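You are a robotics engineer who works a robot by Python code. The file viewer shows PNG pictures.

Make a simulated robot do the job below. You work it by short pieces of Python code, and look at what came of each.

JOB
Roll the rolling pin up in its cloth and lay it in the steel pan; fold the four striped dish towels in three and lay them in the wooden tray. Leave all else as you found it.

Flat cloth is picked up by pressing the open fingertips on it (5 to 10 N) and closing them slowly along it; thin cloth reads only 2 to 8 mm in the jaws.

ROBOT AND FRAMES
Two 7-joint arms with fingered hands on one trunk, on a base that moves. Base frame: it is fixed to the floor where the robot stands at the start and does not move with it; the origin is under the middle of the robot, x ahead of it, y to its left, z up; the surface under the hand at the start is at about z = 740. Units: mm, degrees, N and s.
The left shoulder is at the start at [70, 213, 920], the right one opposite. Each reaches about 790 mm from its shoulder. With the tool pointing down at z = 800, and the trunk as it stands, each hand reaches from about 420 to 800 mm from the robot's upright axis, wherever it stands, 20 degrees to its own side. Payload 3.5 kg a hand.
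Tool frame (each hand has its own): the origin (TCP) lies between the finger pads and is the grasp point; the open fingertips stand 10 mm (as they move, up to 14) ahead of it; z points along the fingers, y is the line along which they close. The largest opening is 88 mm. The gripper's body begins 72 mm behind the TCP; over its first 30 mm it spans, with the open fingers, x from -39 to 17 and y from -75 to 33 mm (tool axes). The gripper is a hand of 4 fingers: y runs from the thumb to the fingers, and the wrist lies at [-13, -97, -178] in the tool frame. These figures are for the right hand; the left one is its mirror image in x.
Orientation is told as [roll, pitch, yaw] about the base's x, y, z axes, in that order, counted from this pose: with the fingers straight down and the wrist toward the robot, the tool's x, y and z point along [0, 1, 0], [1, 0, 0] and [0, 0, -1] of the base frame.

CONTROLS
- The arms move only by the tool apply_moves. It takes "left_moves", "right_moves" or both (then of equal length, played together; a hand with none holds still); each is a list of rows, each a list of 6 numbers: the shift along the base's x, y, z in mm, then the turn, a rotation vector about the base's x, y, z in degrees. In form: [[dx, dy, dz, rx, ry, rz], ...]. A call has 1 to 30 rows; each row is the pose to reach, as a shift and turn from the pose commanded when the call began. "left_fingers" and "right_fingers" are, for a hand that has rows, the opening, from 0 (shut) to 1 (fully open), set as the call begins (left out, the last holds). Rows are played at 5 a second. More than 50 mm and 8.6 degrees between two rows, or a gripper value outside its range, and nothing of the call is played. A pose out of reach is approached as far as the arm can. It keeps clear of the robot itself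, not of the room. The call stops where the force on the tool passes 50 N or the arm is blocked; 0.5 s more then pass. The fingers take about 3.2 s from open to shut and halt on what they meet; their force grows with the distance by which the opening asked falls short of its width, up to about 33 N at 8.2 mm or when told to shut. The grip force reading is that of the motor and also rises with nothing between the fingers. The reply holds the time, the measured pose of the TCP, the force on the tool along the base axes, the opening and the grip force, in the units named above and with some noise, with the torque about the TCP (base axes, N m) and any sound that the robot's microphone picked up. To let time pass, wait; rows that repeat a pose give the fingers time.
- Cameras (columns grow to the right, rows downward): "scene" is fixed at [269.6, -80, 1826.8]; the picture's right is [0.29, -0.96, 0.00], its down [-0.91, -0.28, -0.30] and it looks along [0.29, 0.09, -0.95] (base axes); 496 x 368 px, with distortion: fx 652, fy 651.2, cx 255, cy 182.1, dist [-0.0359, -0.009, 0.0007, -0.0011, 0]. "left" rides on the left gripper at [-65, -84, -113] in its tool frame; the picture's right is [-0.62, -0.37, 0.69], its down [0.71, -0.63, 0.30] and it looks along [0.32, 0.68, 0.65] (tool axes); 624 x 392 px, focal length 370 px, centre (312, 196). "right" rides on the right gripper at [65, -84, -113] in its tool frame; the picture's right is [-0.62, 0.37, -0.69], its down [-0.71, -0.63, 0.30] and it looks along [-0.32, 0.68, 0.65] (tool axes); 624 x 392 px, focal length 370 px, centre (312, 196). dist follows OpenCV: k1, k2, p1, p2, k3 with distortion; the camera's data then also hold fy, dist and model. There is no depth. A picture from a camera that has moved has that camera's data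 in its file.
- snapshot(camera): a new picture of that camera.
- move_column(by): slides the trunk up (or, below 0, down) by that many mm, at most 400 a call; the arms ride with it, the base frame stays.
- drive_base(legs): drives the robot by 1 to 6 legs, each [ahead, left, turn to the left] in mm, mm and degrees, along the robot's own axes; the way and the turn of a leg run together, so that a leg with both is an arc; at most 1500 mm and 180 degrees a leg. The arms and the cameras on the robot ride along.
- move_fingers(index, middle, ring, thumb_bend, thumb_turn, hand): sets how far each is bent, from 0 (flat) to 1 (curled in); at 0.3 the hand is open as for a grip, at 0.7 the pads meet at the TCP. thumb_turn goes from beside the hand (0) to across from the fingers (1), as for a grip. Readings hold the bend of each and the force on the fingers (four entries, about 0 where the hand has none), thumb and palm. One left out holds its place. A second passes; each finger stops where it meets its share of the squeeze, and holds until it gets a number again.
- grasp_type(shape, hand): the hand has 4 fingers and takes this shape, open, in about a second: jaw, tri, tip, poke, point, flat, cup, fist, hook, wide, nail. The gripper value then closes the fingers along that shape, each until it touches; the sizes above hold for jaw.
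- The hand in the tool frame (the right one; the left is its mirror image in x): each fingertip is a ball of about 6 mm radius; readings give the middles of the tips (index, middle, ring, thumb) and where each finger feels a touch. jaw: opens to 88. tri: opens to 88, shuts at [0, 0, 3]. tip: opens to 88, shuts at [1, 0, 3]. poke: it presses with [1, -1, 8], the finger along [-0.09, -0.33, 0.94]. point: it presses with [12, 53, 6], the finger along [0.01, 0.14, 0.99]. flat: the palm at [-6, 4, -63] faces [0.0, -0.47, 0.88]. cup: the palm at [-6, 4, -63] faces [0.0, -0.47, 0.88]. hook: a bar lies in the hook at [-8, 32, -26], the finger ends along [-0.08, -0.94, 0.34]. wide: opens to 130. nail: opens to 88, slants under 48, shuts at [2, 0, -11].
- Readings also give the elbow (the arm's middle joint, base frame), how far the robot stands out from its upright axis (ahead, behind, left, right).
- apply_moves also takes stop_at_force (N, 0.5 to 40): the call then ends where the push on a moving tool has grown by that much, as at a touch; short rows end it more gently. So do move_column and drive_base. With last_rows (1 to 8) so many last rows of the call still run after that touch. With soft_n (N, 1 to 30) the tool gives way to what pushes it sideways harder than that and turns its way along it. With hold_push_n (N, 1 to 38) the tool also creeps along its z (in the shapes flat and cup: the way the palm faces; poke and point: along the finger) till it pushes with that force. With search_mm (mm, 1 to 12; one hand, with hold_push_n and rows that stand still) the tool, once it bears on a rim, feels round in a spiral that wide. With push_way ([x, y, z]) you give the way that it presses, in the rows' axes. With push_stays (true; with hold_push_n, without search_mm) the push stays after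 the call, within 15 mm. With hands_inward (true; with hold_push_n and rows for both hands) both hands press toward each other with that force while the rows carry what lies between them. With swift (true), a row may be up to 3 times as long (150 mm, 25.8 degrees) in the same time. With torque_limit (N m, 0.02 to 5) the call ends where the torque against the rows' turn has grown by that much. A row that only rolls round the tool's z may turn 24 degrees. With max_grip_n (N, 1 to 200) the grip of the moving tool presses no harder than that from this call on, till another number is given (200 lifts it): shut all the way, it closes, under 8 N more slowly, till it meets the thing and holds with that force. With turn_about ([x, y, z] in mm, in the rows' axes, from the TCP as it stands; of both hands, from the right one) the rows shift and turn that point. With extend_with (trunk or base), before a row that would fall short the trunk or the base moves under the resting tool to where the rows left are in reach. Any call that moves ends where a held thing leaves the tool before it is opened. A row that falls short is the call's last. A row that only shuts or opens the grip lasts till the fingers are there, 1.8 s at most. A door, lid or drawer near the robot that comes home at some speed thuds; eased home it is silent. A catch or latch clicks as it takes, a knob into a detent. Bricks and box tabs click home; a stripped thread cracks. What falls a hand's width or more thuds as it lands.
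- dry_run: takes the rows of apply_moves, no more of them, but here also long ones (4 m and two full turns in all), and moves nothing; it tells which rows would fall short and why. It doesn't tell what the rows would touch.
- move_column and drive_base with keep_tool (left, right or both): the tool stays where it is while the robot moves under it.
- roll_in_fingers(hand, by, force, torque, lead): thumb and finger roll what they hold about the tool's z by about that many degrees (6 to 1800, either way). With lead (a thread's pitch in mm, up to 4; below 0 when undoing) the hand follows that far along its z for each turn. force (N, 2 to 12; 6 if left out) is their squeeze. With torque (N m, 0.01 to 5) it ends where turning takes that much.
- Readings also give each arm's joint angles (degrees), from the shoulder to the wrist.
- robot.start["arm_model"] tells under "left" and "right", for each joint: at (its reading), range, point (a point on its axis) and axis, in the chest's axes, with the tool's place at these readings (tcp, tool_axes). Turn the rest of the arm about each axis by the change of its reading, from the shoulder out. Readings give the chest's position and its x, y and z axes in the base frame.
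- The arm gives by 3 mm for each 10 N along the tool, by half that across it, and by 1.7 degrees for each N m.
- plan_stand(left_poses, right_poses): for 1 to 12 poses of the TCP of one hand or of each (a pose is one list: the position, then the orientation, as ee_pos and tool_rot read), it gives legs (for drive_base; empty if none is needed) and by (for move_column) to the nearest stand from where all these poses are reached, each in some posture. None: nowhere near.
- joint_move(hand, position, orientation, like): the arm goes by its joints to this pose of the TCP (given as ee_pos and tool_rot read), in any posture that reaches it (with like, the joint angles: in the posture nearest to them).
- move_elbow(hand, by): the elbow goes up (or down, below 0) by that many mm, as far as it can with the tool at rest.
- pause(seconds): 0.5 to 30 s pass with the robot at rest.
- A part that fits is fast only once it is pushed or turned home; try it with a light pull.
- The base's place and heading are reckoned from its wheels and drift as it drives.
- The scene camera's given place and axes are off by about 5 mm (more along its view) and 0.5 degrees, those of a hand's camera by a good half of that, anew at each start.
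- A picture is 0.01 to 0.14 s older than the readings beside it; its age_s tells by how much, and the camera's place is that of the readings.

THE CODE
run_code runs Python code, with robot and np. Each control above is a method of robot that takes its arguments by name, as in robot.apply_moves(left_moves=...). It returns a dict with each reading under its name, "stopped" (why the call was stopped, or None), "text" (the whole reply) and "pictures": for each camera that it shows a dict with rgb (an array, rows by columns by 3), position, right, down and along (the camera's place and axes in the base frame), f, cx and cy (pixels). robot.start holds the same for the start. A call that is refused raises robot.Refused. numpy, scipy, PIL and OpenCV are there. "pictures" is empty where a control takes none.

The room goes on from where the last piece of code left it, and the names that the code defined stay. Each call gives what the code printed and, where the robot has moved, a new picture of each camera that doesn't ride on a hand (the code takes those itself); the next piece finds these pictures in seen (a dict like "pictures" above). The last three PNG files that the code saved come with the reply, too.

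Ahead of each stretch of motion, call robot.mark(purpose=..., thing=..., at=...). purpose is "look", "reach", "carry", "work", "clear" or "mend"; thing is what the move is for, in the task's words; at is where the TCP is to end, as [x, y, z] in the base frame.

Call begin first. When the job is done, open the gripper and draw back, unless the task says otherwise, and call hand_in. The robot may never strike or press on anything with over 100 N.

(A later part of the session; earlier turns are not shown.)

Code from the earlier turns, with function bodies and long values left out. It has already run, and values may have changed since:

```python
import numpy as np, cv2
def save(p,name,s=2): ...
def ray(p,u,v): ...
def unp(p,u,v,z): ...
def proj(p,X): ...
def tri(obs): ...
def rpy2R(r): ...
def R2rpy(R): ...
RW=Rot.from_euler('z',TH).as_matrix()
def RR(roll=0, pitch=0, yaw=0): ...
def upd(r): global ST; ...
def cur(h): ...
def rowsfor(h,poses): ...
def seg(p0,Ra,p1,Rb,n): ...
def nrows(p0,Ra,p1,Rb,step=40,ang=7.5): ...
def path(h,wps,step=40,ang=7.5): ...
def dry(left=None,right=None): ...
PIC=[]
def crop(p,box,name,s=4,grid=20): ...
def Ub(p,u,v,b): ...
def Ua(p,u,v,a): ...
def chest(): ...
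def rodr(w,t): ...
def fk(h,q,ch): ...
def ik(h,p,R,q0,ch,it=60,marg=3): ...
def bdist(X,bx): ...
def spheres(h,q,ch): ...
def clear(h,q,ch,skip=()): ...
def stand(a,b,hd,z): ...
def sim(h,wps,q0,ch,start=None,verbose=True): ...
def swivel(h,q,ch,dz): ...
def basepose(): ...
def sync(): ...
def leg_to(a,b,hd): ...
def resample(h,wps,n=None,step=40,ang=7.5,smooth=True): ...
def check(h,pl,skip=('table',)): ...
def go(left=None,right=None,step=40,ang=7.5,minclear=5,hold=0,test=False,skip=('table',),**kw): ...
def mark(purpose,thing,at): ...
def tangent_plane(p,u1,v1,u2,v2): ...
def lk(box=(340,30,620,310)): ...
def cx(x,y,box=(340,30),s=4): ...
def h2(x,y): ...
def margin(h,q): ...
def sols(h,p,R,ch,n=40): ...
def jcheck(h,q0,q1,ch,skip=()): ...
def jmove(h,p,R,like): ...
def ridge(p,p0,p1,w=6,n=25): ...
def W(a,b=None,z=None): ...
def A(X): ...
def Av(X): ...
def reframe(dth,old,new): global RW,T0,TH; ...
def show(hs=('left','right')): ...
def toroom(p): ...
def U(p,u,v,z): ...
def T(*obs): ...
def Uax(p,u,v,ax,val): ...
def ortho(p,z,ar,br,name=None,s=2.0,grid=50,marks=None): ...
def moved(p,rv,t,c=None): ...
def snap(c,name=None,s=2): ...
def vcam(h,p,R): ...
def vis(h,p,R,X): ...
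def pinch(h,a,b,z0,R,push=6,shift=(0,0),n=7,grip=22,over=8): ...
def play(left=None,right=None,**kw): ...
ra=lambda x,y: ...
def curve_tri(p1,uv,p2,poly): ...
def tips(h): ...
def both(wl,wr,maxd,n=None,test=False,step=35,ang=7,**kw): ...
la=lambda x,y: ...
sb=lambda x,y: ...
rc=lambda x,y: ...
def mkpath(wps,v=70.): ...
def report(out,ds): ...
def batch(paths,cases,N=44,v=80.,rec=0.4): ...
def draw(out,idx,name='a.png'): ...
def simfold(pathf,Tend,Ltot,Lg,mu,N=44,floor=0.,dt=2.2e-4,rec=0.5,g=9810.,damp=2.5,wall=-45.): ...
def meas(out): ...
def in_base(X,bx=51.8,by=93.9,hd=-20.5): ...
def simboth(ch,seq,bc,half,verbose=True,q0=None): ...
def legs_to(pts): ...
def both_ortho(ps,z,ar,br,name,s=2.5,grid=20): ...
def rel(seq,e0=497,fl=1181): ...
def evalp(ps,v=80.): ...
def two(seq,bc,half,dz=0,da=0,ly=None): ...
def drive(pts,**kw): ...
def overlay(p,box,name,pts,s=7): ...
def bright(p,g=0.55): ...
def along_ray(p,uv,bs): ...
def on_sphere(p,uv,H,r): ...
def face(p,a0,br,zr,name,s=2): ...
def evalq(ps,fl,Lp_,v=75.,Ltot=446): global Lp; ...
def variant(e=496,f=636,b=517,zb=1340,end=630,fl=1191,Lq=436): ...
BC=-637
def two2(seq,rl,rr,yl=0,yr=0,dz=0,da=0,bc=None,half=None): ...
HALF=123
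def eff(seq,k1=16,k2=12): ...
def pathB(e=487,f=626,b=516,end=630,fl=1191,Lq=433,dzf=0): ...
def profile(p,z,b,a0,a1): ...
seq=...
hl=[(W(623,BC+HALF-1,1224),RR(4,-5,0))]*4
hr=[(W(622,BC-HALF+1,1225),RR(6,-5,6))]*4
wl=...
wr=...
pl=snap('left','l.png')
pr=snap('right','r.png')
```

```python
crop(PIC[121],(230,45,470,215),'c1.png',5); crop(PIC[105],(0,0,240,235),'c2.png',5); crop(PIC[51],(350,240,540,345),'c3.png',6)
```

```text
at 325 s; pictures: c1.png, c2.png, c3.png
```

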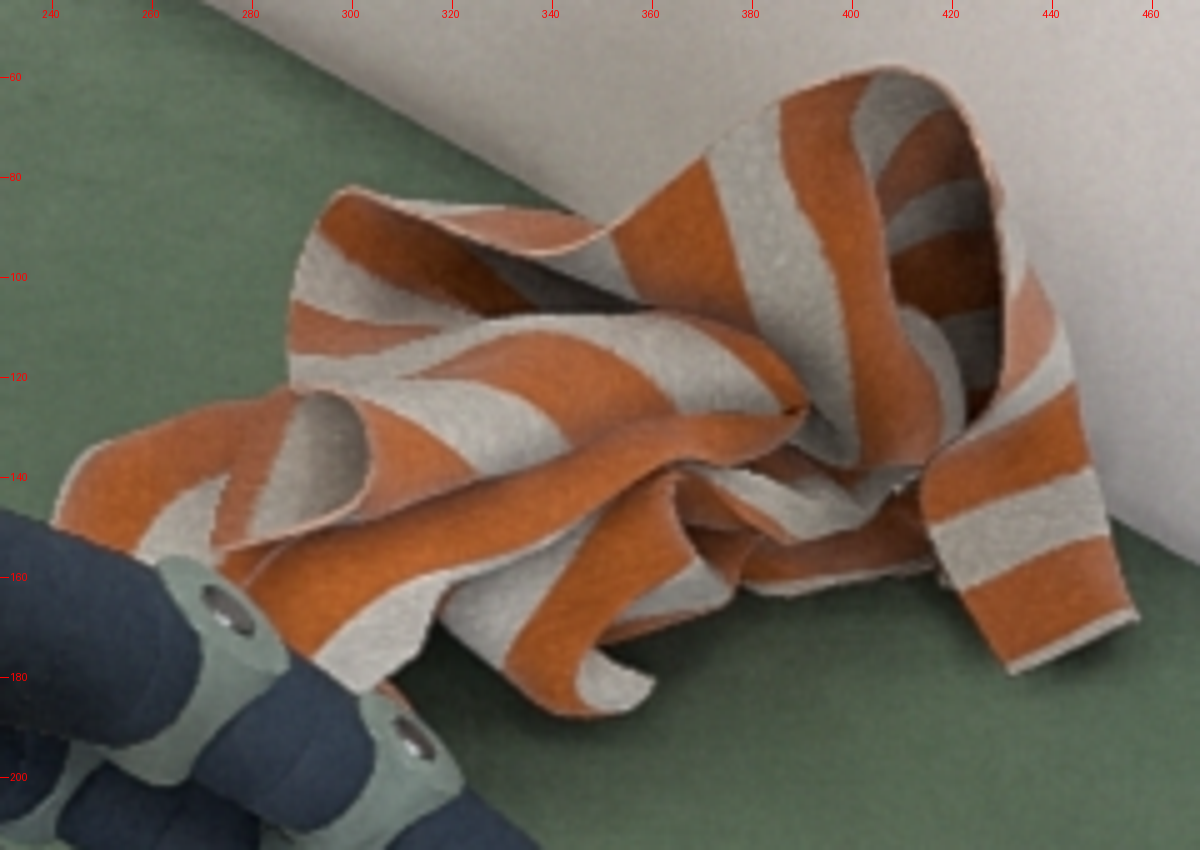

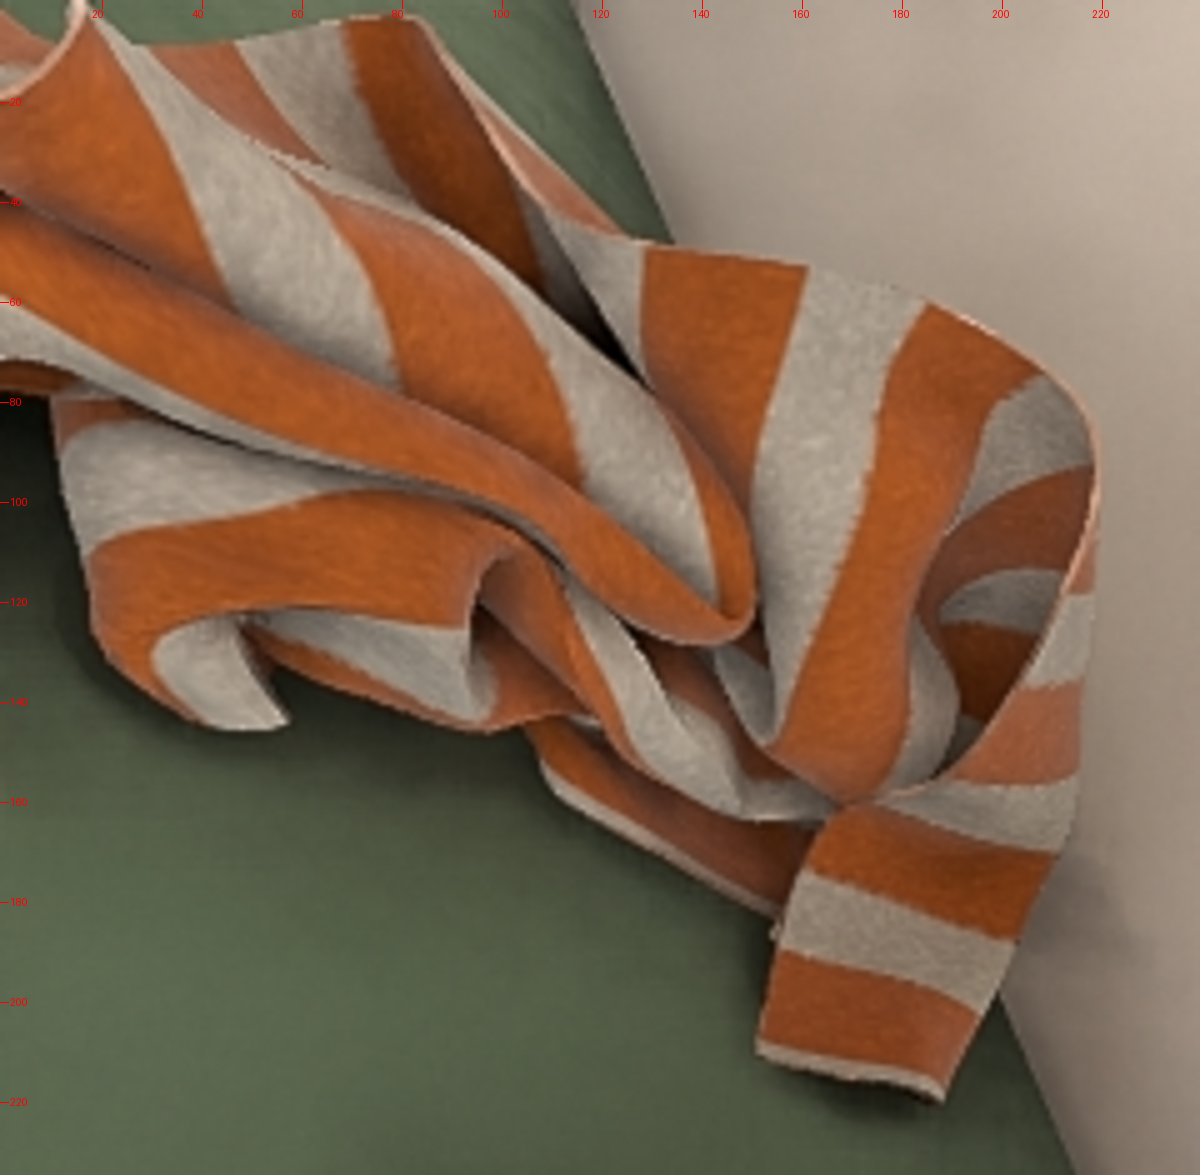

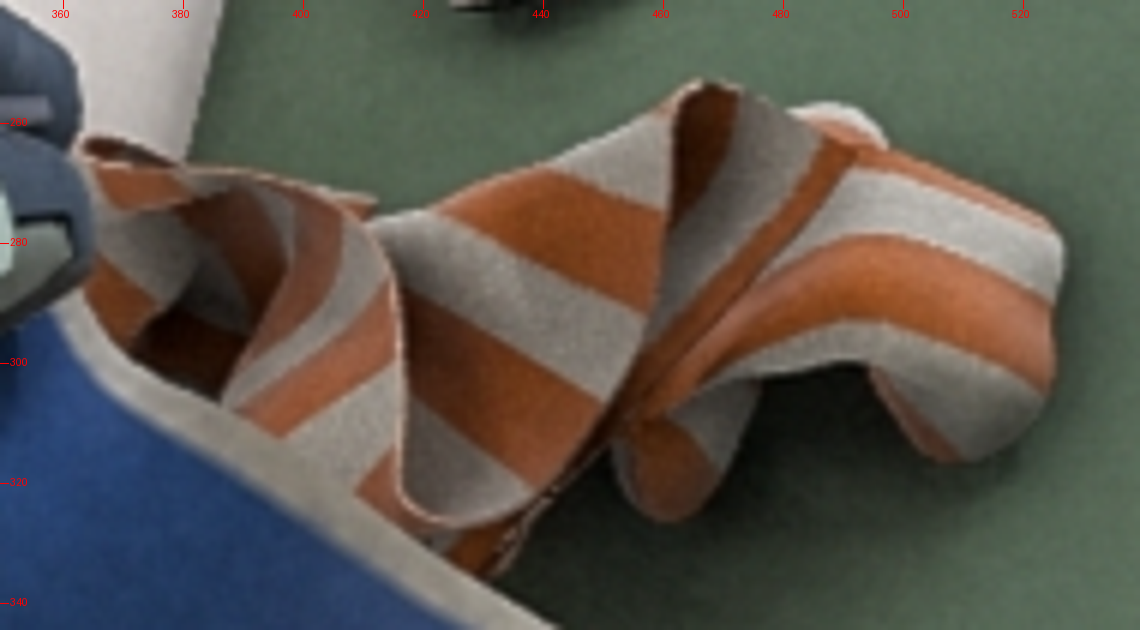

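```python
crop(PIC[127],(160,60,380,175),'c1.png',5); crop(PIC[94],(70,0,250,130),'c2.png',6)
print('K1',T((PIC[121],432,179.5),(PIC[105],151,209.5)),T((PIC[101],167.5,189),(PIC[105],151,209.5),(PIC[94],194.5,113)))
print('fold',T((PIC[121],457.5,168.5),(PIC[105],188,219.5)))
for u1,u2 in (((422,163),(155.5,189.5)),((416,150),(160,173.5)),((419,136),(175,159))): print(T((PIC[121],*u1),(PIC[105],*u2)))
print('lower hem',T((PIC[121],379,162),(PIC[105],108,153)),T((PIC[121],418,159),(PIC[105],154,183)))
ortho(PIC[46],1185,(460,730),(-220,20),'o.png',s=4,grid=20)
```

```text
K1 (array([ 620.2, -186.2, 1202.1]), [array([-1.3,  3.6]), array([ 4.5, -3. ])]) (array([ 661.1, -151.9, 1163.9]), [array([-1. , -0.1]), array([0.1, 0.7]), array([ 0.5, -0.3])])
fold (array([ 646.1, -192.9, 1208.1]), [array([-1.6,  3.8]), array([ 4.6, -3. ])])
(array([ 630.1, -166.9, 1203.7]), [array([-1.5,  4.1]), array([ 5. , -3.2])])
(array([ 634.3, -154.6, 1209.1]), [array([-1.7,  4.3]), array([ 5.3, -3.2])])
(array([ 636.2, -151.6, 1222.9]), [array([-1.6,  3.5]), array([ 4.4, -2.3])])
lower hem (array([ 603.8, -139.3, 1198. ]), [array([-1.2,  3.7]), array([ 4.9, -2.9])]) (array([ 629.4, -162.2, 1205.3]), [array([-1.6,  4.3]), array([ 5.3, -3.3])])
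at 325 s; pictures: c1.png, c2.png, o.png
```

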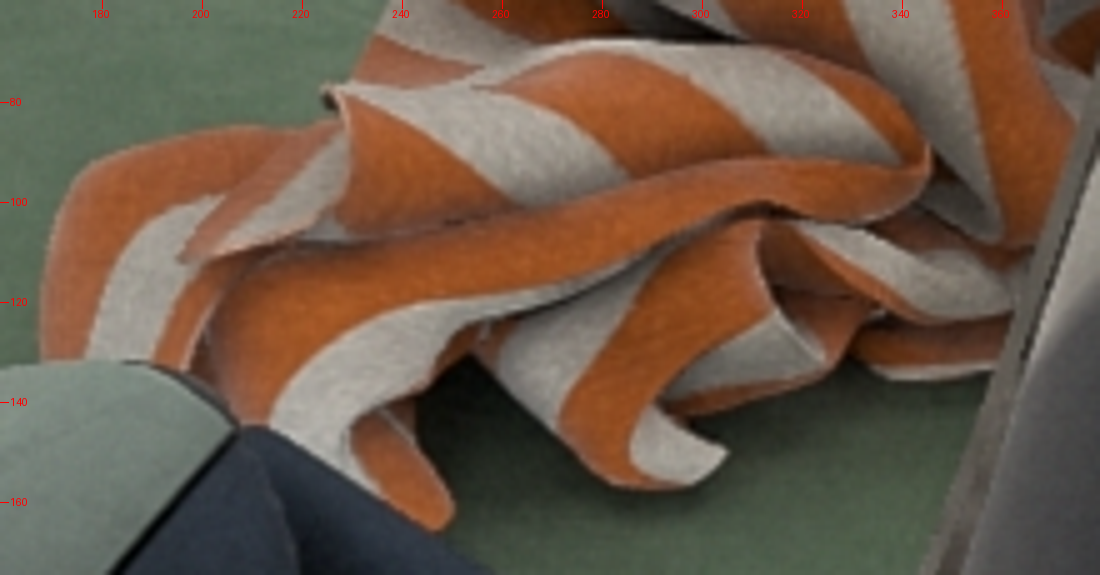

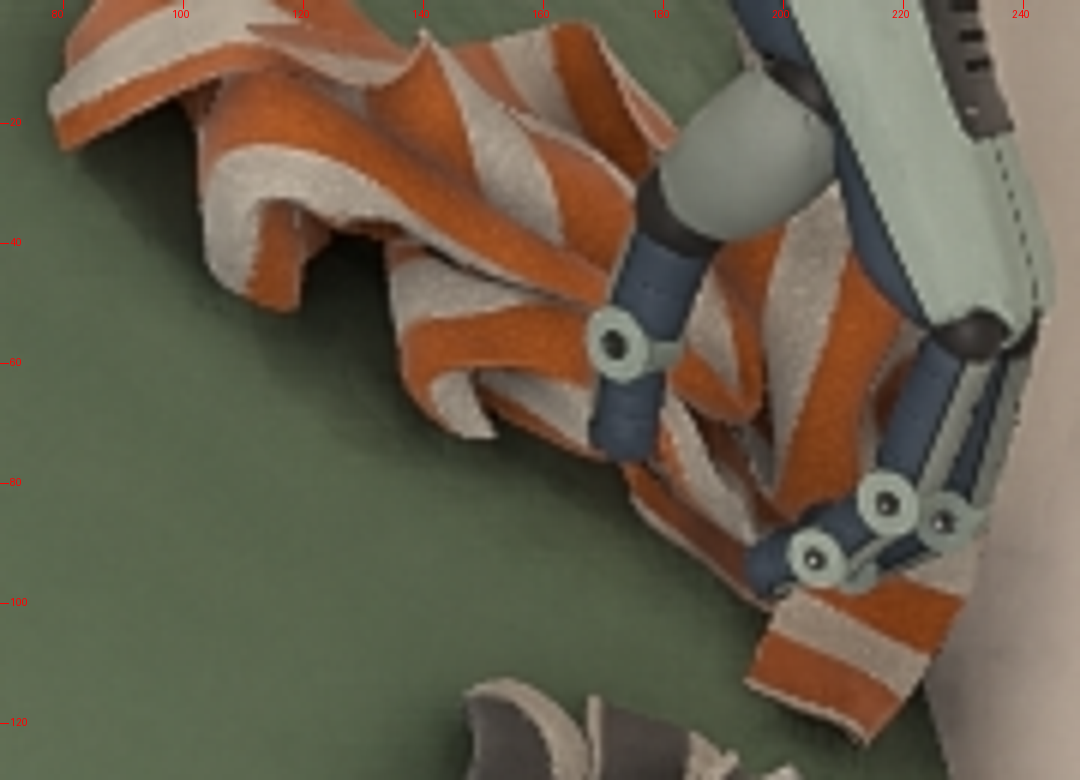

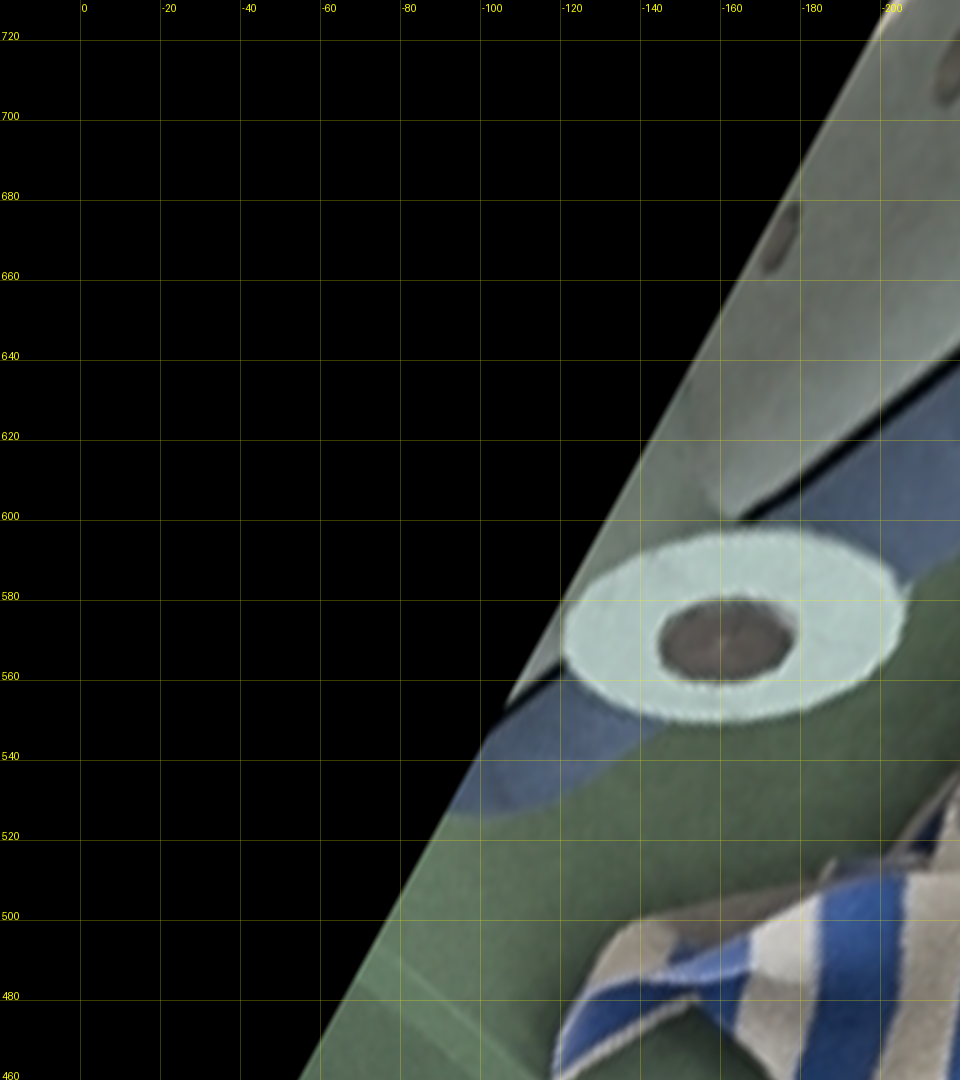

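```python
mark('reach','orange striped dish towel',(522,-100,1385))
r=drive([(-115,-400,0),(-118,-245,0)])
pl=snap('left','l.png'); pr=snap('right','r.png')
both_ortho([pl,pr],1200,(460,730),(-220,20),'o.png',s=3)
```

```text
t 328.8 stop  base [-114.  -250.6   -0.5] chest z 1270.1
  left [ 518.5 -106.1 1384.7] rpy [ -0.1  -3.2 -29.8] F [0.1 0.1 0. ] w 27.2 gf 0.1 elb [ 167.  -23. 1473.] q [137.   6.  43.  35.  52. -58. -67.]
  right [ 519.1 -356.8 1386.1] rpy [-0.3 -2.9 30.1] F [-0.2 -0.3 -0.5] w 25.5 gf 0.1 elb [ 169. -454. 1471.] q [137.   2.  42.  33.  49. -59. -63.]
pic 153 left at [ 408.7 -117.8 1493.4]
pic 154 right at [ 407.7 -345.1 1494.9]
at 329 s; pictures: scene, l.png, r.png, o.png
```

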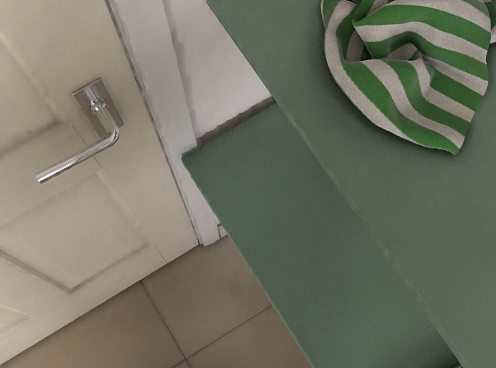

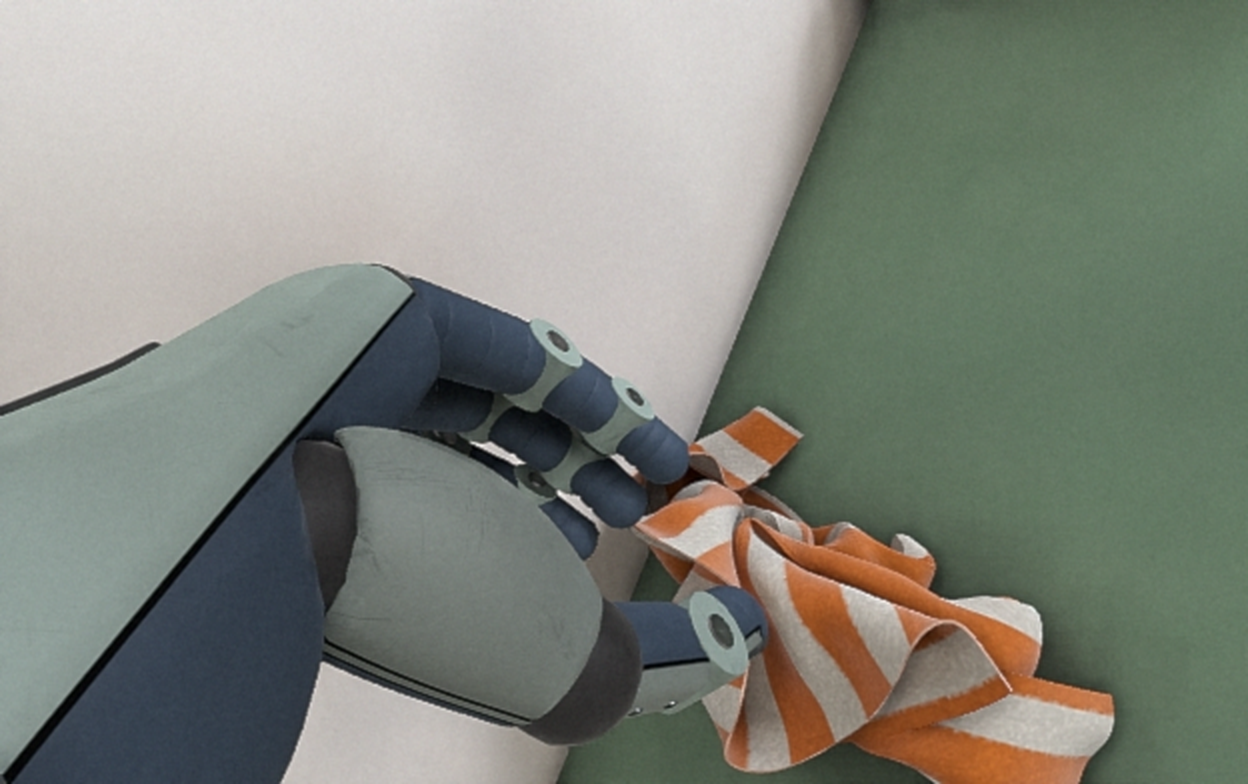

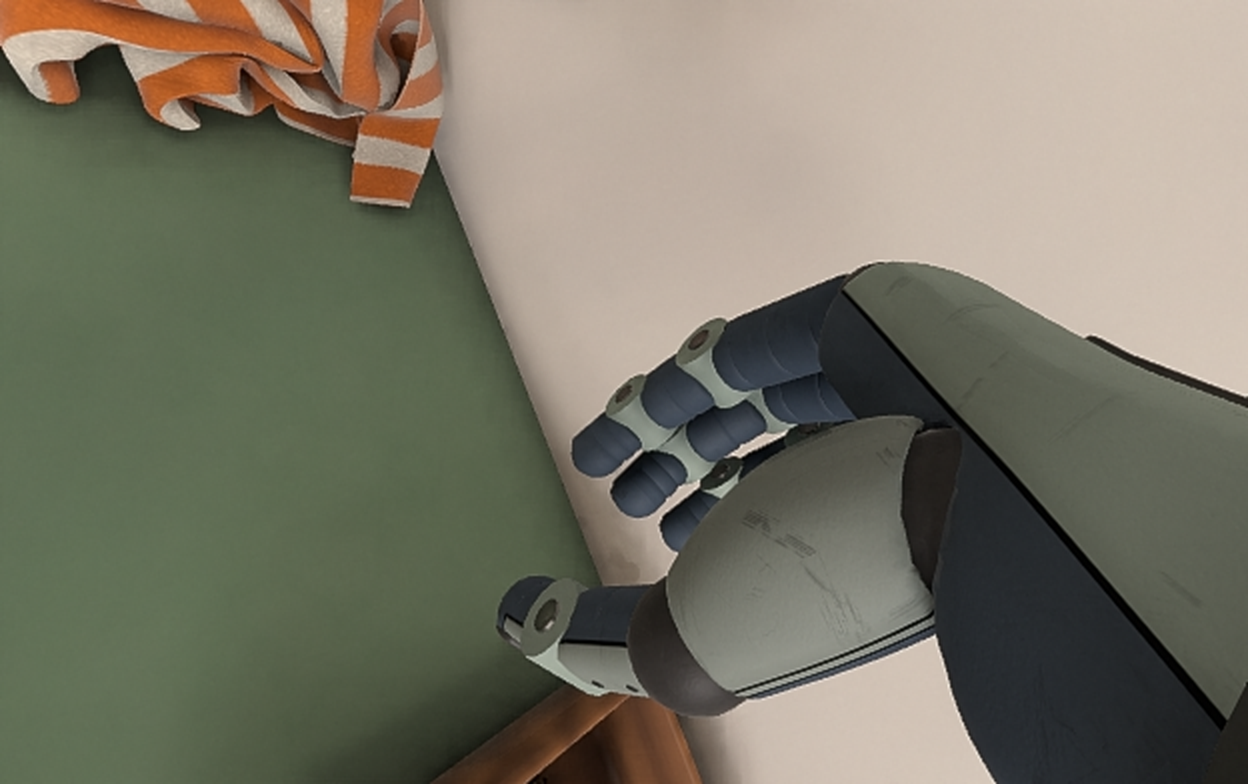

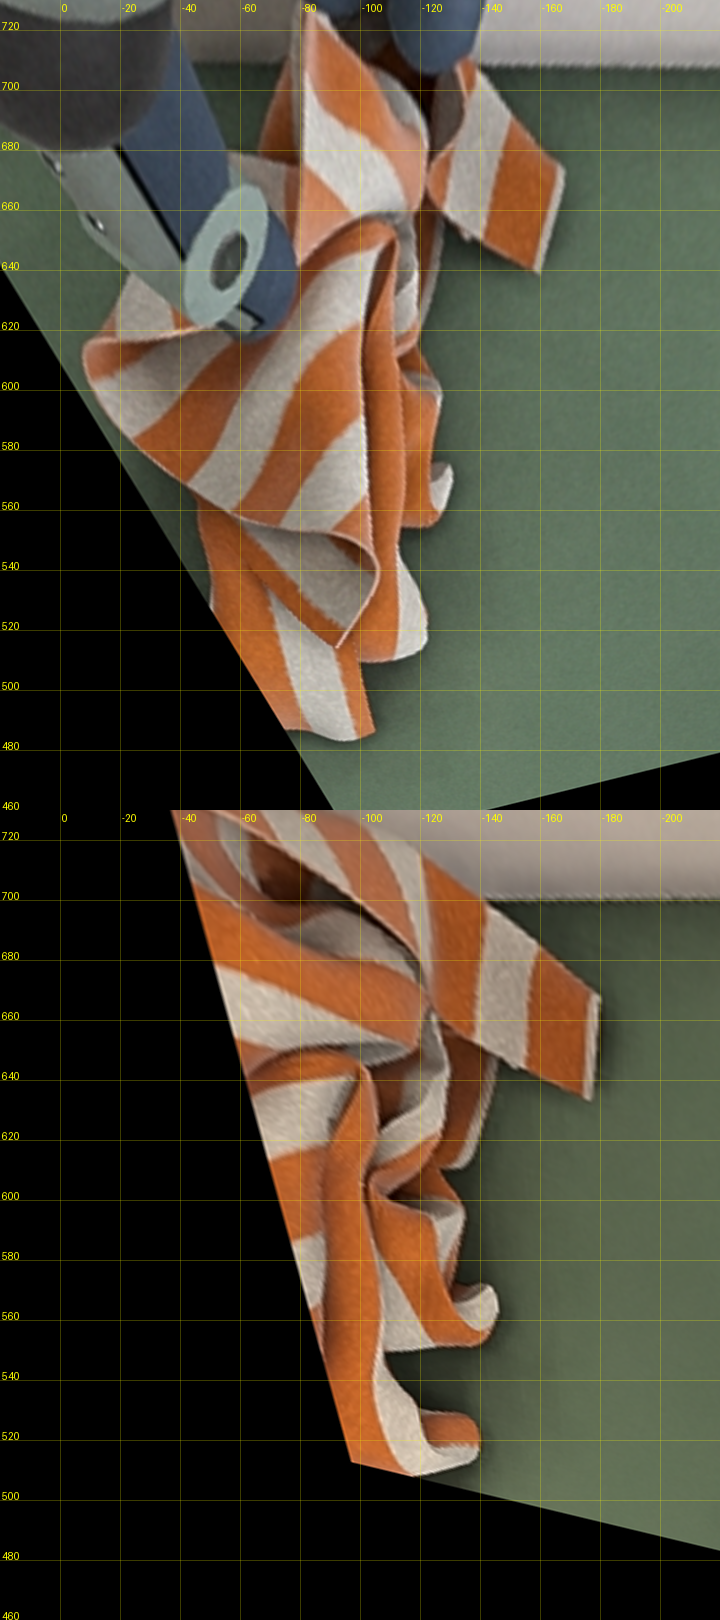

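```python
crop(pl,(410,270,580,392),'c1.png',7)
for z in (1176,1182):
    print('K1',U(pl,402,218,z),U(PIC[121],432,179.5,z),U(pr,175,100.5,z))
    print('curl',U(pl,447,269,z),U(PIC[121],360.5,181,z),U(PIC[127],305.3,150,z))
print(T((pl,402,218),(pr,175,100.5)))
print('K3',T((pl,505.5,346),(PIC[121],272,156)),T((pl,505.5,346),(PIC[127],195.5,111.5)),T((PIC[121],272,156),(PIC[127],195.5,111.5)))
```

```text
K1 [ 656.3 -162.5 1176. ] [ 662.9 -167.  1176. ] [ 651.6 -164.2 1176. ]
curl [ 588.7 -128.5 1176. ] [ 597.2 -129.1 1176. ] [ 596.7 -126.9 1176. ]
K1 [ 651.7 -161.6 1182. ] [ 654.4 -170.8 1182. ] [ 647.  -167.6 1182. ]
curl [ 585.3 -128.3 1182. ] [ 590.5 -134.  1182. ] [ 590.9 -134.1 1182. ]
(array([ 655.3, -162.6, 1174.3]), [array([1.7, 0.6]), array([ 1.7, -0.5])])
K3 (array([ 512.3,  -93.7, 1212.8]), [array([-3.8, -3.9]), array([-3.6,  1. ])]) (array([ 512.3,  -93. , 1213.6]), [array([-4.6, -3. ]), array([-4. ,  1.7])]) (array([ 513.6,  -97.2, 1216.1]), [array([ 0.3, -0.7]), array([-0.4,  0.8])])
at 329 s; pictures: c1.png
```

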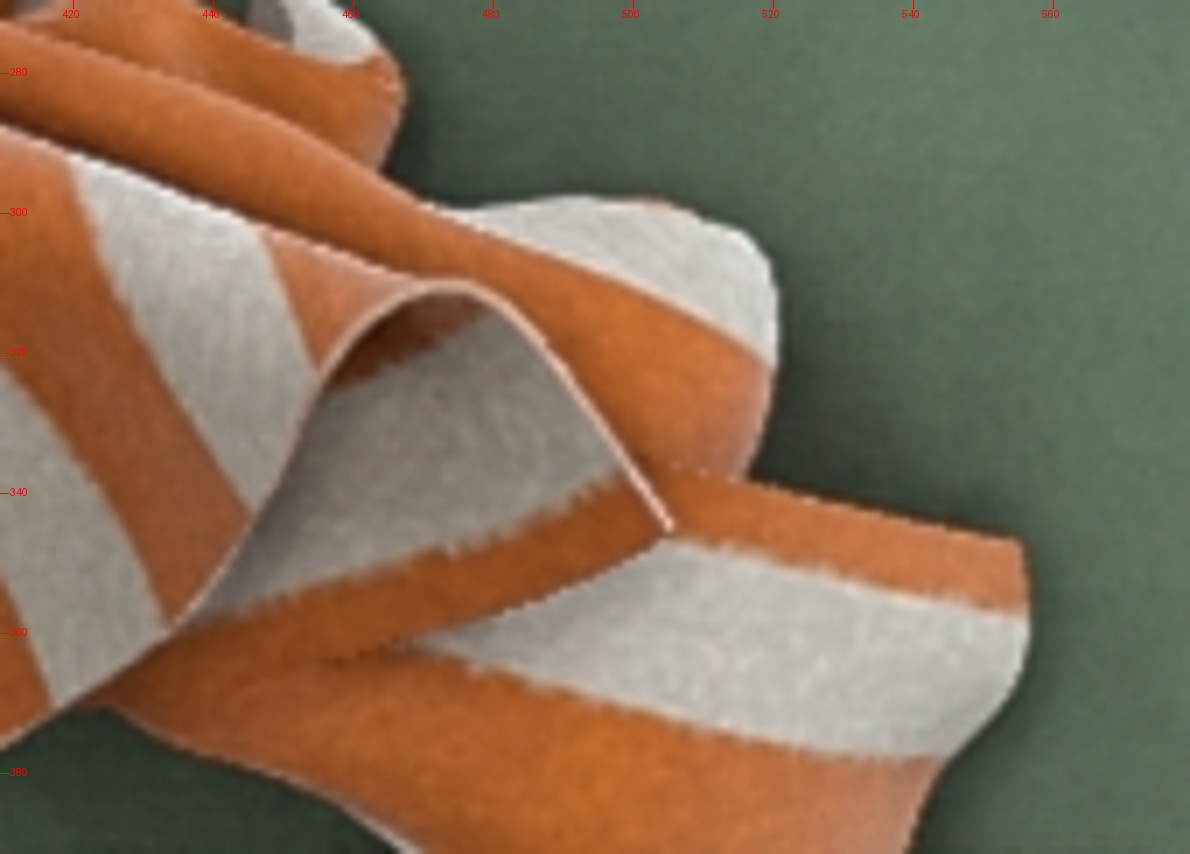

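```python
def shifted(p,d): q=dict(p); q['position']=p['position']+np.array(d,float); return q
q1=shifted(PIC[121],(-6.5,3.5,0)); q7=shifted(PIC[127],(-6.5,3.5,0))
def TT(*o):
    X,e=T(*o); return np.round(X,1).tolist(),np.round(np.abs(e).max(),1)
print('K3',TT((pl,505.5,346),(q1,272,156),(q7,195.5,111.5)))
print('o/w on long edge',TT((pl,499,335),(q1,280,153.5),(q7,204.5,109.5)))
print('w/o on long edge',TT((pl,481,312),(q1,302,130),(q7,229,88)))
rim1=[(272,156),(281,153),(293,149.5),(301,144),(303.5,136),(302,128),(296,123),(289,122)]
for uv in ((494,327),(488,318),(481,312),(472,310),(462,315),(455,324)): print('rim',uv,curve_tri(pl,uv,q1,rim1))
se7=[(195.5,111.5),(203,102),(213,93),(226,85)]
for uv in ((497,351),(487,356),(476,360),(466,362.5)): print('short',uv,curve_tri(pl,uv,q7,se7))
print('K4',U(pl,555.5,347,1176),U(pl,555.5,347,1185))
q94=shifted(PIC[94],(0,0,0)); print(U(PIC[94],194.5,113,1175),U(PIC[94],80.5,24.5,1176),U(PIC[94],80.5,24.5,1185))
crop(PIC[120],(240,260,350,392),'c2.png',7); crop(PIC[91],(120,0,220,60),'c3.png',8)
```

```text
K3 ([507.9, -92.7, 1215.5], np.float64(0.9))
o/w on long edge ([512.7, -97.6, 1218.7], np.float64(0.7))
w/o on long edge ([524.2, -108.3, 1239.3], np.float64(5.6))
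rim (494, 327) (array([ 516.6, -101.4, 1221.5]), np.float64(0.1))
rim (488, 318) (array([ 520.7, -105.4, 1225.1]), np.float64(0.1))
rim (481, 312) (array([ 524.7, -107.4, 1228.9]), np.float64(0.1))
rim (472, 310) (array([ 527. , -106.5, 1237.1]), np.float64(0.0))
rim (462, 315) (array([ 531.3, -100.7, 1238.9]), np.float64(1.1))
rim (455, 324) (array([ 539.6,  -92. , 1226.9]), np.float64(0.0))
short (497, 351) (array([ 512.2,  -87.3, 1215.6]), np.float64(0.2))
short (487, 356) (array([ 517.4,  -81. , 1214.6]), np.float64(0.2))
short (476, 360) (array([ 523.3,  -74.9, 1214.6]), np.float64(0.1))
short (466, 362.5) (array([ 529. ,  -69.9, 1214.5]), np.float64(0.1))
K4 [ 492.5 -104.  1176. ] [ 490.1 -104.4 1185. ]
[ 647.4 -169.4 1175. ] [ 486.1 -117.4 1176. ] [ 481.1 -132.3 1185. ]
at 329 s; pictures: c2.png, c3.png
```

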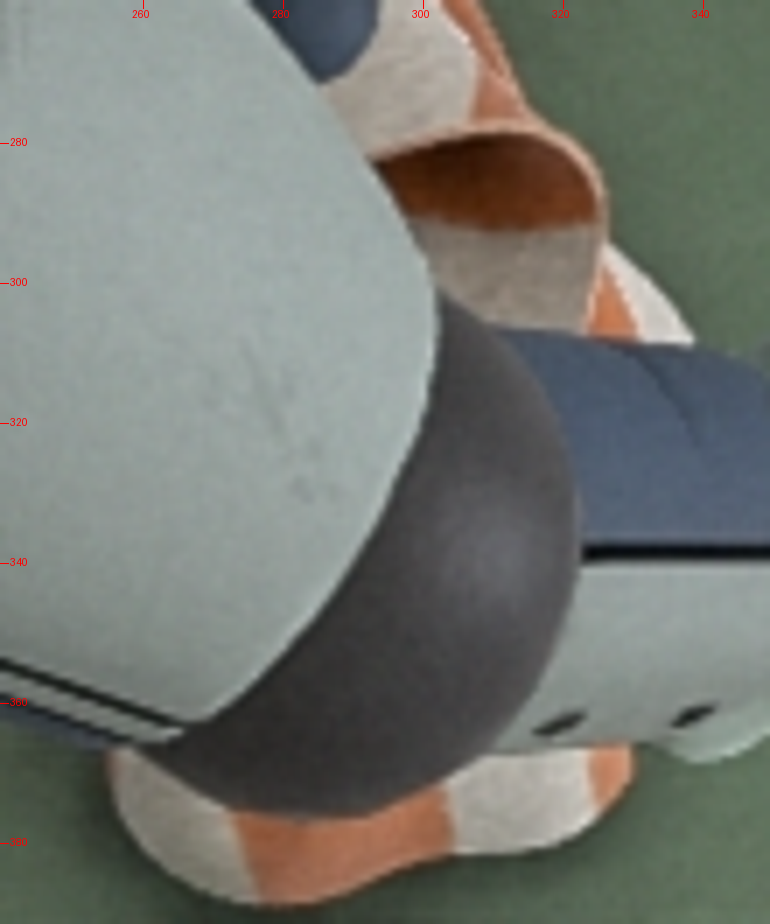

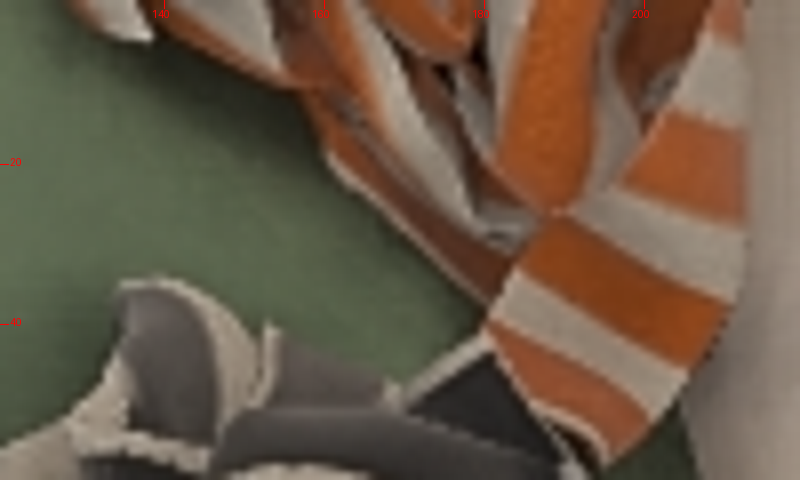

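```python
se4=[(555.5,347),(535,342),(517,338),(500,335)]
for uv in ((192.5,134),(197,126),(203,117),(209,110.5)): print('K4 short',uv,curve_tri(q7,uv,pl,se4))
ow4=[(556,357.5),(530,352.5),(506,347)]
for uv in ((190,131),(194,123),(200,114)): print('K4 o/w',uv,curve_tri(q7,uv,pl,ow4))
wo4=[(546,378),(520,375),(495,369),(470,362)]
for uv in ((177.5,131),(180,119),(187,107),(197,101),(203,99)): print('K4 w/o',uv,curve_tri(q7,uv,pl,wo4))
bw=[(520,321.5),(505,313),(490,306),(472,299)]
for uv in ((214,145),(216,137),(224,127),(235,121),(250,119)): print('fold o/w',uv,curve_tri(q7,uv,pl,bw))
```

```text
K4 short (192.5, 134) (array([ 500.4, -101.9, 1204. ]), np.float64(0.2))
K4 short (197, 126) (array([ 504.9, -100.5, 1208.8]), np.float64(0.2))
K4 short (203, 117) (array([ 510.7,  -98.9, 1214. ]), np.float64(0.3))
K4 short (209, 110.5) (array([ 516. ,  -98.2, 1217.8]), np.float64(5.0))
K4 o/w (190, 131) (array([ 501.6,  -93.8, 1201.8]), np.float64(0.2))
K4 o/w (194, 123) (array([ 505.6,  -93.1, 1207.3]), np.float64(0.3))
K4 o/w (200, 114) (array([ 511.1,  -92.3, 1213.1]), np.float64(4.0))
K4 w/o (177.5, 131) (array([ 496.7,  -79.7, 1195.6]), np.float64(0.1))
K4 w/o (180, 119) (array([ 500.2,  -78.4, 1204.5]), np.float64(0.2))
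K4 w/o (187, 107) (array([ 507.4,  -76.5, 1212.2]), np.float64(0.2))
K4 w/o (197, 101) (array([ 516.6,  -74. , 1214.2]), np.float64(0.3))
K4 w/o (203, 99) (array([ 522. ,  -72.9, 1214.4]), np.float64(0.2))
fold o/w (214, 145) (array([ 512.4, -111.4, 1196.5]), np.float64(0.3))
fold o/w (216, 137) (array([ 514.1, -112. , 1203.3]), np.float64(0.1))
fold o/w (224, 127) (array([ 520.4, -113.1, 1210.7]), np.float64(0.2))
fold o/w (235, 121) (array([ 529.1, -113.4, 1213.7]), np.float64(0.3))
fold o/w (250, 119) (array([ 541.7, -113.1, 1212.3]), np.float64(0.8))
at 329 s; pictures: none, as the robot has not moved
```

```python
z_=np.array([.52,.57,-.64]); z_/=np.linalg.norm(z_); y_=np.array([-.25,.82,.52]); y_-=z_*(y_@z_); y_/=np.linalg.norm(y_); Rr_=np.stack([np.cross(y_,z_),y_,z_],1); Rg=RW@Rr_
print(np.round(R2rpy(Rr_)))
Q=np.array([524,-99,1224.5]); P=Q-45*z_
Rr=[(W(490,-220,1320),RR(-15,-22,58)),(W(*P),Rg)]
for p_,rp in (((460,70,1330),(-35,-10,-15)),((450,60,1340),(-20,-15,-40)),((470,50,1330),(-40,0,-10))):
    L=[(W(*p_),RR(*rp))]
    print(rp,go(left=L,right=Rr+[(W(*Q),Rg)],test=True,skip=()),vis('left',*L[-1],[Q,P,(492,-104,1176)]),np.round(proj(vcam('left',*L[-1]),np.array([Q,P]))).tolist())
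print(vis('right',W(*P),Rg,[Q,(508,-93,1215),(492,-104,1176)]))
```

```text
[-42. -31. 107.]
check left 12 rows (np.float64(0.28756129587882756), (177, 'shelf', 'palm'), array([133.,  53.,  66.,  59.,  57., -49., -65.]))
check right 12 rows (np.float64(0.12183435235281918), (18, 'shelf', 'cam'), array([ 101.,    8.,   72.,   57.,   -5.,  -28., -110.]))
(-35, -10, -15) True [ True  True  True] [[469.0, 188.0], [516.0, 153.0]]
check left 12 rows (np.float64(0.020854317987375175), (184, 'bwall', 'palm'), array([137.,  43.,  51.,  50.,  50., -70., -86.]))
check right 12 rows (np.float64(0.12183435235281918), (18, 'shelf', 'cam'), array([ 101.,    8.,   72.,   57.,   -5.,  -28., -110.]))
(-20, -15, -40) True [ True  True  True] [[408.0, 182.0], [430.0, 138.0]]
check left 12 rows (np.float64(0.281670330282436), (177, 'shelf', 'palm'), array([131.,  43.,  63.,  48.,  63., -54., -60.]))
check right 12 rows (np.float64(0.12183435235281918), (18, 'shelf', 'cam'), array([ 101.,    8.,   72.,   57.,   -5.,  -28., -110.]))
(-40, 0, -10) True [ True  True  True] [[455.0, 198.0], [510.0, 173.0]]
[ True  True  True]
at 329 s; pictures: scene
```

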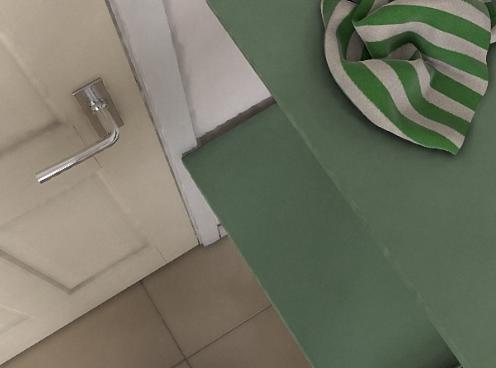

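```python
mark('reach','orange striped dish towel',P)
plT=pl
L=[(W(460,60,1335),RR(-35,-10,-15))]
Rr=[(W(490,-220,1320),RR(-20,-18,68)),(W(*P),Rg)]
r=go(left=L,right=Rr,step=30,skip=(),right_fingers=0.2,left_fingers=0.35); show()
pl=snap('left',False); pr=snap('right','r.png')
tp=tips('right'); print(tp)
overlay(pl,(400,110,560,260),'c1.png',[(t,'yellow') for t in tp]+[((508,-92.7,1215.5),'cyan'),((520.7,-105.4,1225.1),'cyan')],6)
overlay(pr,(120,160,330,350),'c2.png',[(t,'yellow') for t in tp]+[(x,'cyan') for x in ((508,-92.7,1215.5),(512.7,-97.6,1218.7),(520.7,-105.4,1225.1),(527,-106.5,1237),(492.5,-104,1176))],5)
```

```text
t 332.0 stop  base [-114.1 -250.5   -0.5] chest z 1270.3
  left [ 459.6   59.5 1334.1] rpy [-35.  -10.2 -15.1] F [0.2 0.  0. ] w 30.3 gf 0.0 elb [ 101.  184. 1400.] q [135.  53.  65.  62.  54. -48. -61.]
  right [ 501.3 -124.3 1252.1] rpy [-41.4 -31.5 107.1] F [0.6 0.6 0.7] w 18.4 gf 0.0 elb [ 231. -516. 1349.] q [ 108.   16.   70.   70.   -6.  -24. -107.]
pic 155 left at [ 361.3   98.  1447.5]
pic 156 right at [ 409.5 -250.5 1244.2]
[[ 495.3 -111.1 1254.8]
 [ 506.9 -111.1 1263.4]
 [ 516.6 -114.6 1272.1]
 [ 506.7 -135.5 1242.5]]
at 332 s; pictures: scene, r.png, c1.png, c2.png
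```

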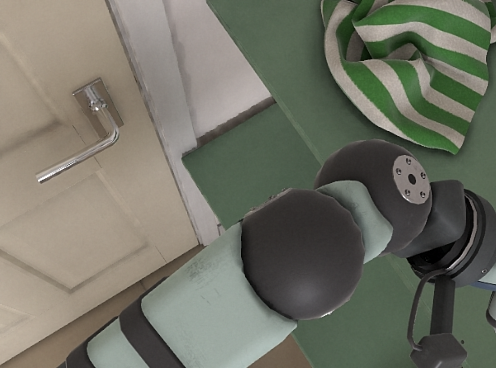

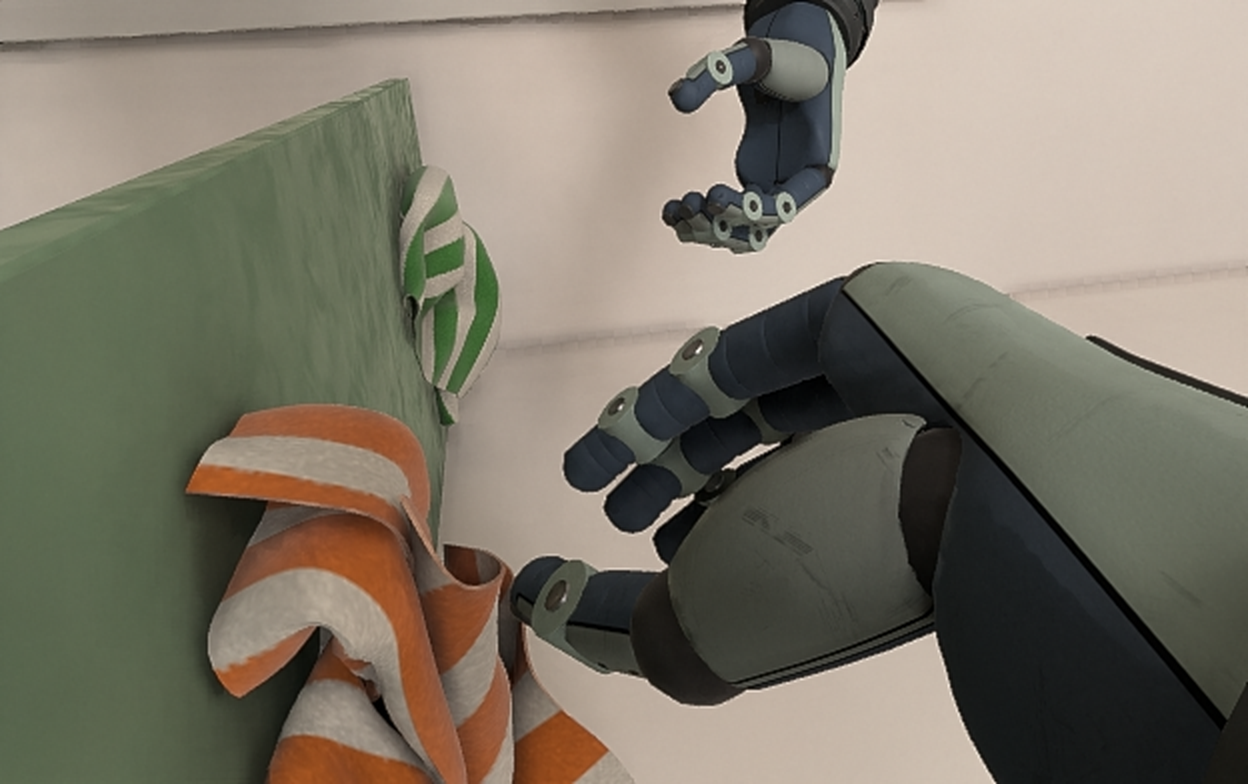

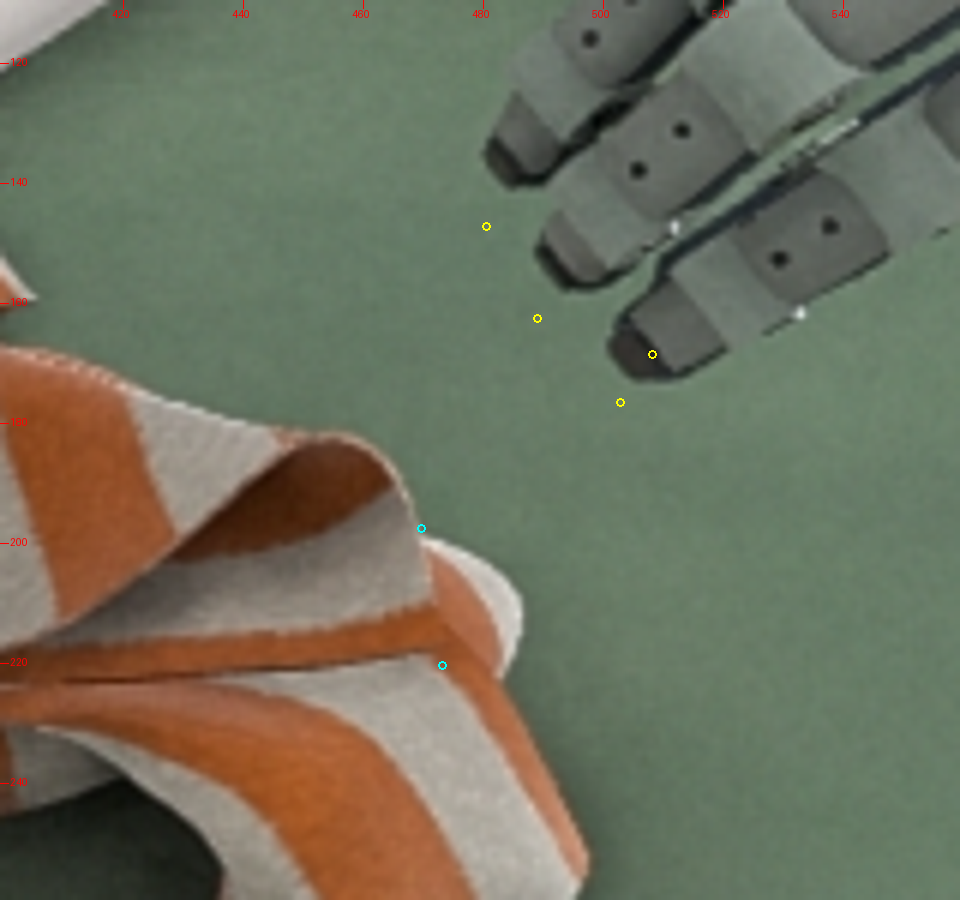

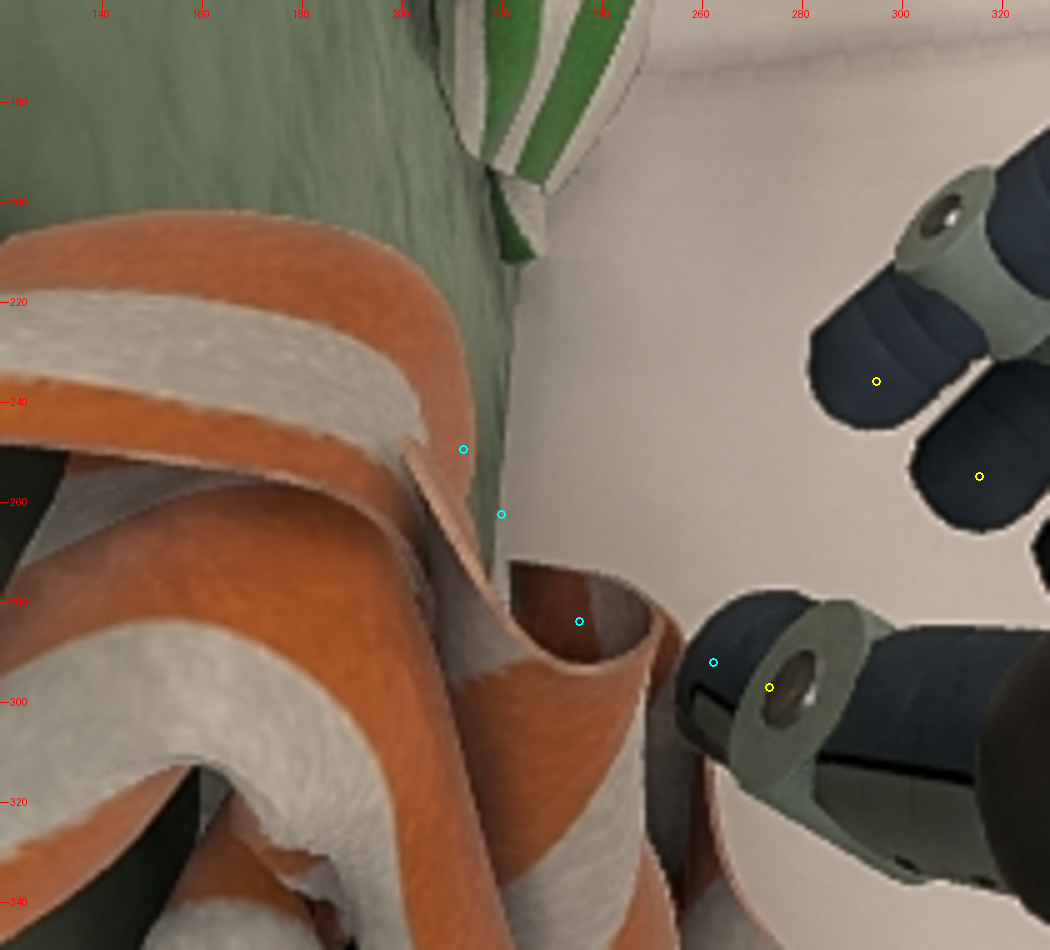

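```python
off=np.array([-6,9.5])
print('corner',TT((pr,200.5,247),(pl,*(np.array([471.5,218.5])+off))))
print('w/o',TT((pr,225,290.5),(pl,*(np.array([465.5,190])+off))))
rimL=np.array([(471.5,218.5),(472,210),(470,200),(465.5,190),(461,184),(455,181.5)])+off
for uv in ((207,260),(213,272),(219,283),(228,291),(238,294),(248,289)): print(uv,curve_tri(pr,uv,pl,rimL))
print('K4',TT((pr,93.5,246.5),(pl,*(np.array([498,253])+off))))
foldT=[(470,299),(490,306),(505,313)]
tp_,tR=pr['tool']; print(tp_)
```

```text
corner ([510.3, -86.2, 1209.3], np.float64(1.1))
w/o ([527.8, -101.8, 1220.1], np.float64(2.4))
(207, 260) (array([ 514.3,  -91.7, 1211.8]), np.float64(0.1))
(213, 272) (array([ 518.8,  -96.1, 1214.3]), np.float64(0.1))
(219, 283) (array([ 523.3,  -99.5, 1216.7]), np.float64(0.2))
(228, 291) (array([ 527.4, -101.4, 1220.5]), np.float64(0.1))
(238, 294) (array([ 530.3, -101.2, 1224.9]), np.float64(0.1))
(248, 289) (array([ 530.2,  -98.6, 1229.9]), np.float64(0.1))
K4 ([494.5, -98.9, 1167.1], np.float64(0.3))
[ 501.3 -124.3 1252.1]
at 332 s; pictures: none, as the robot has not moved
```

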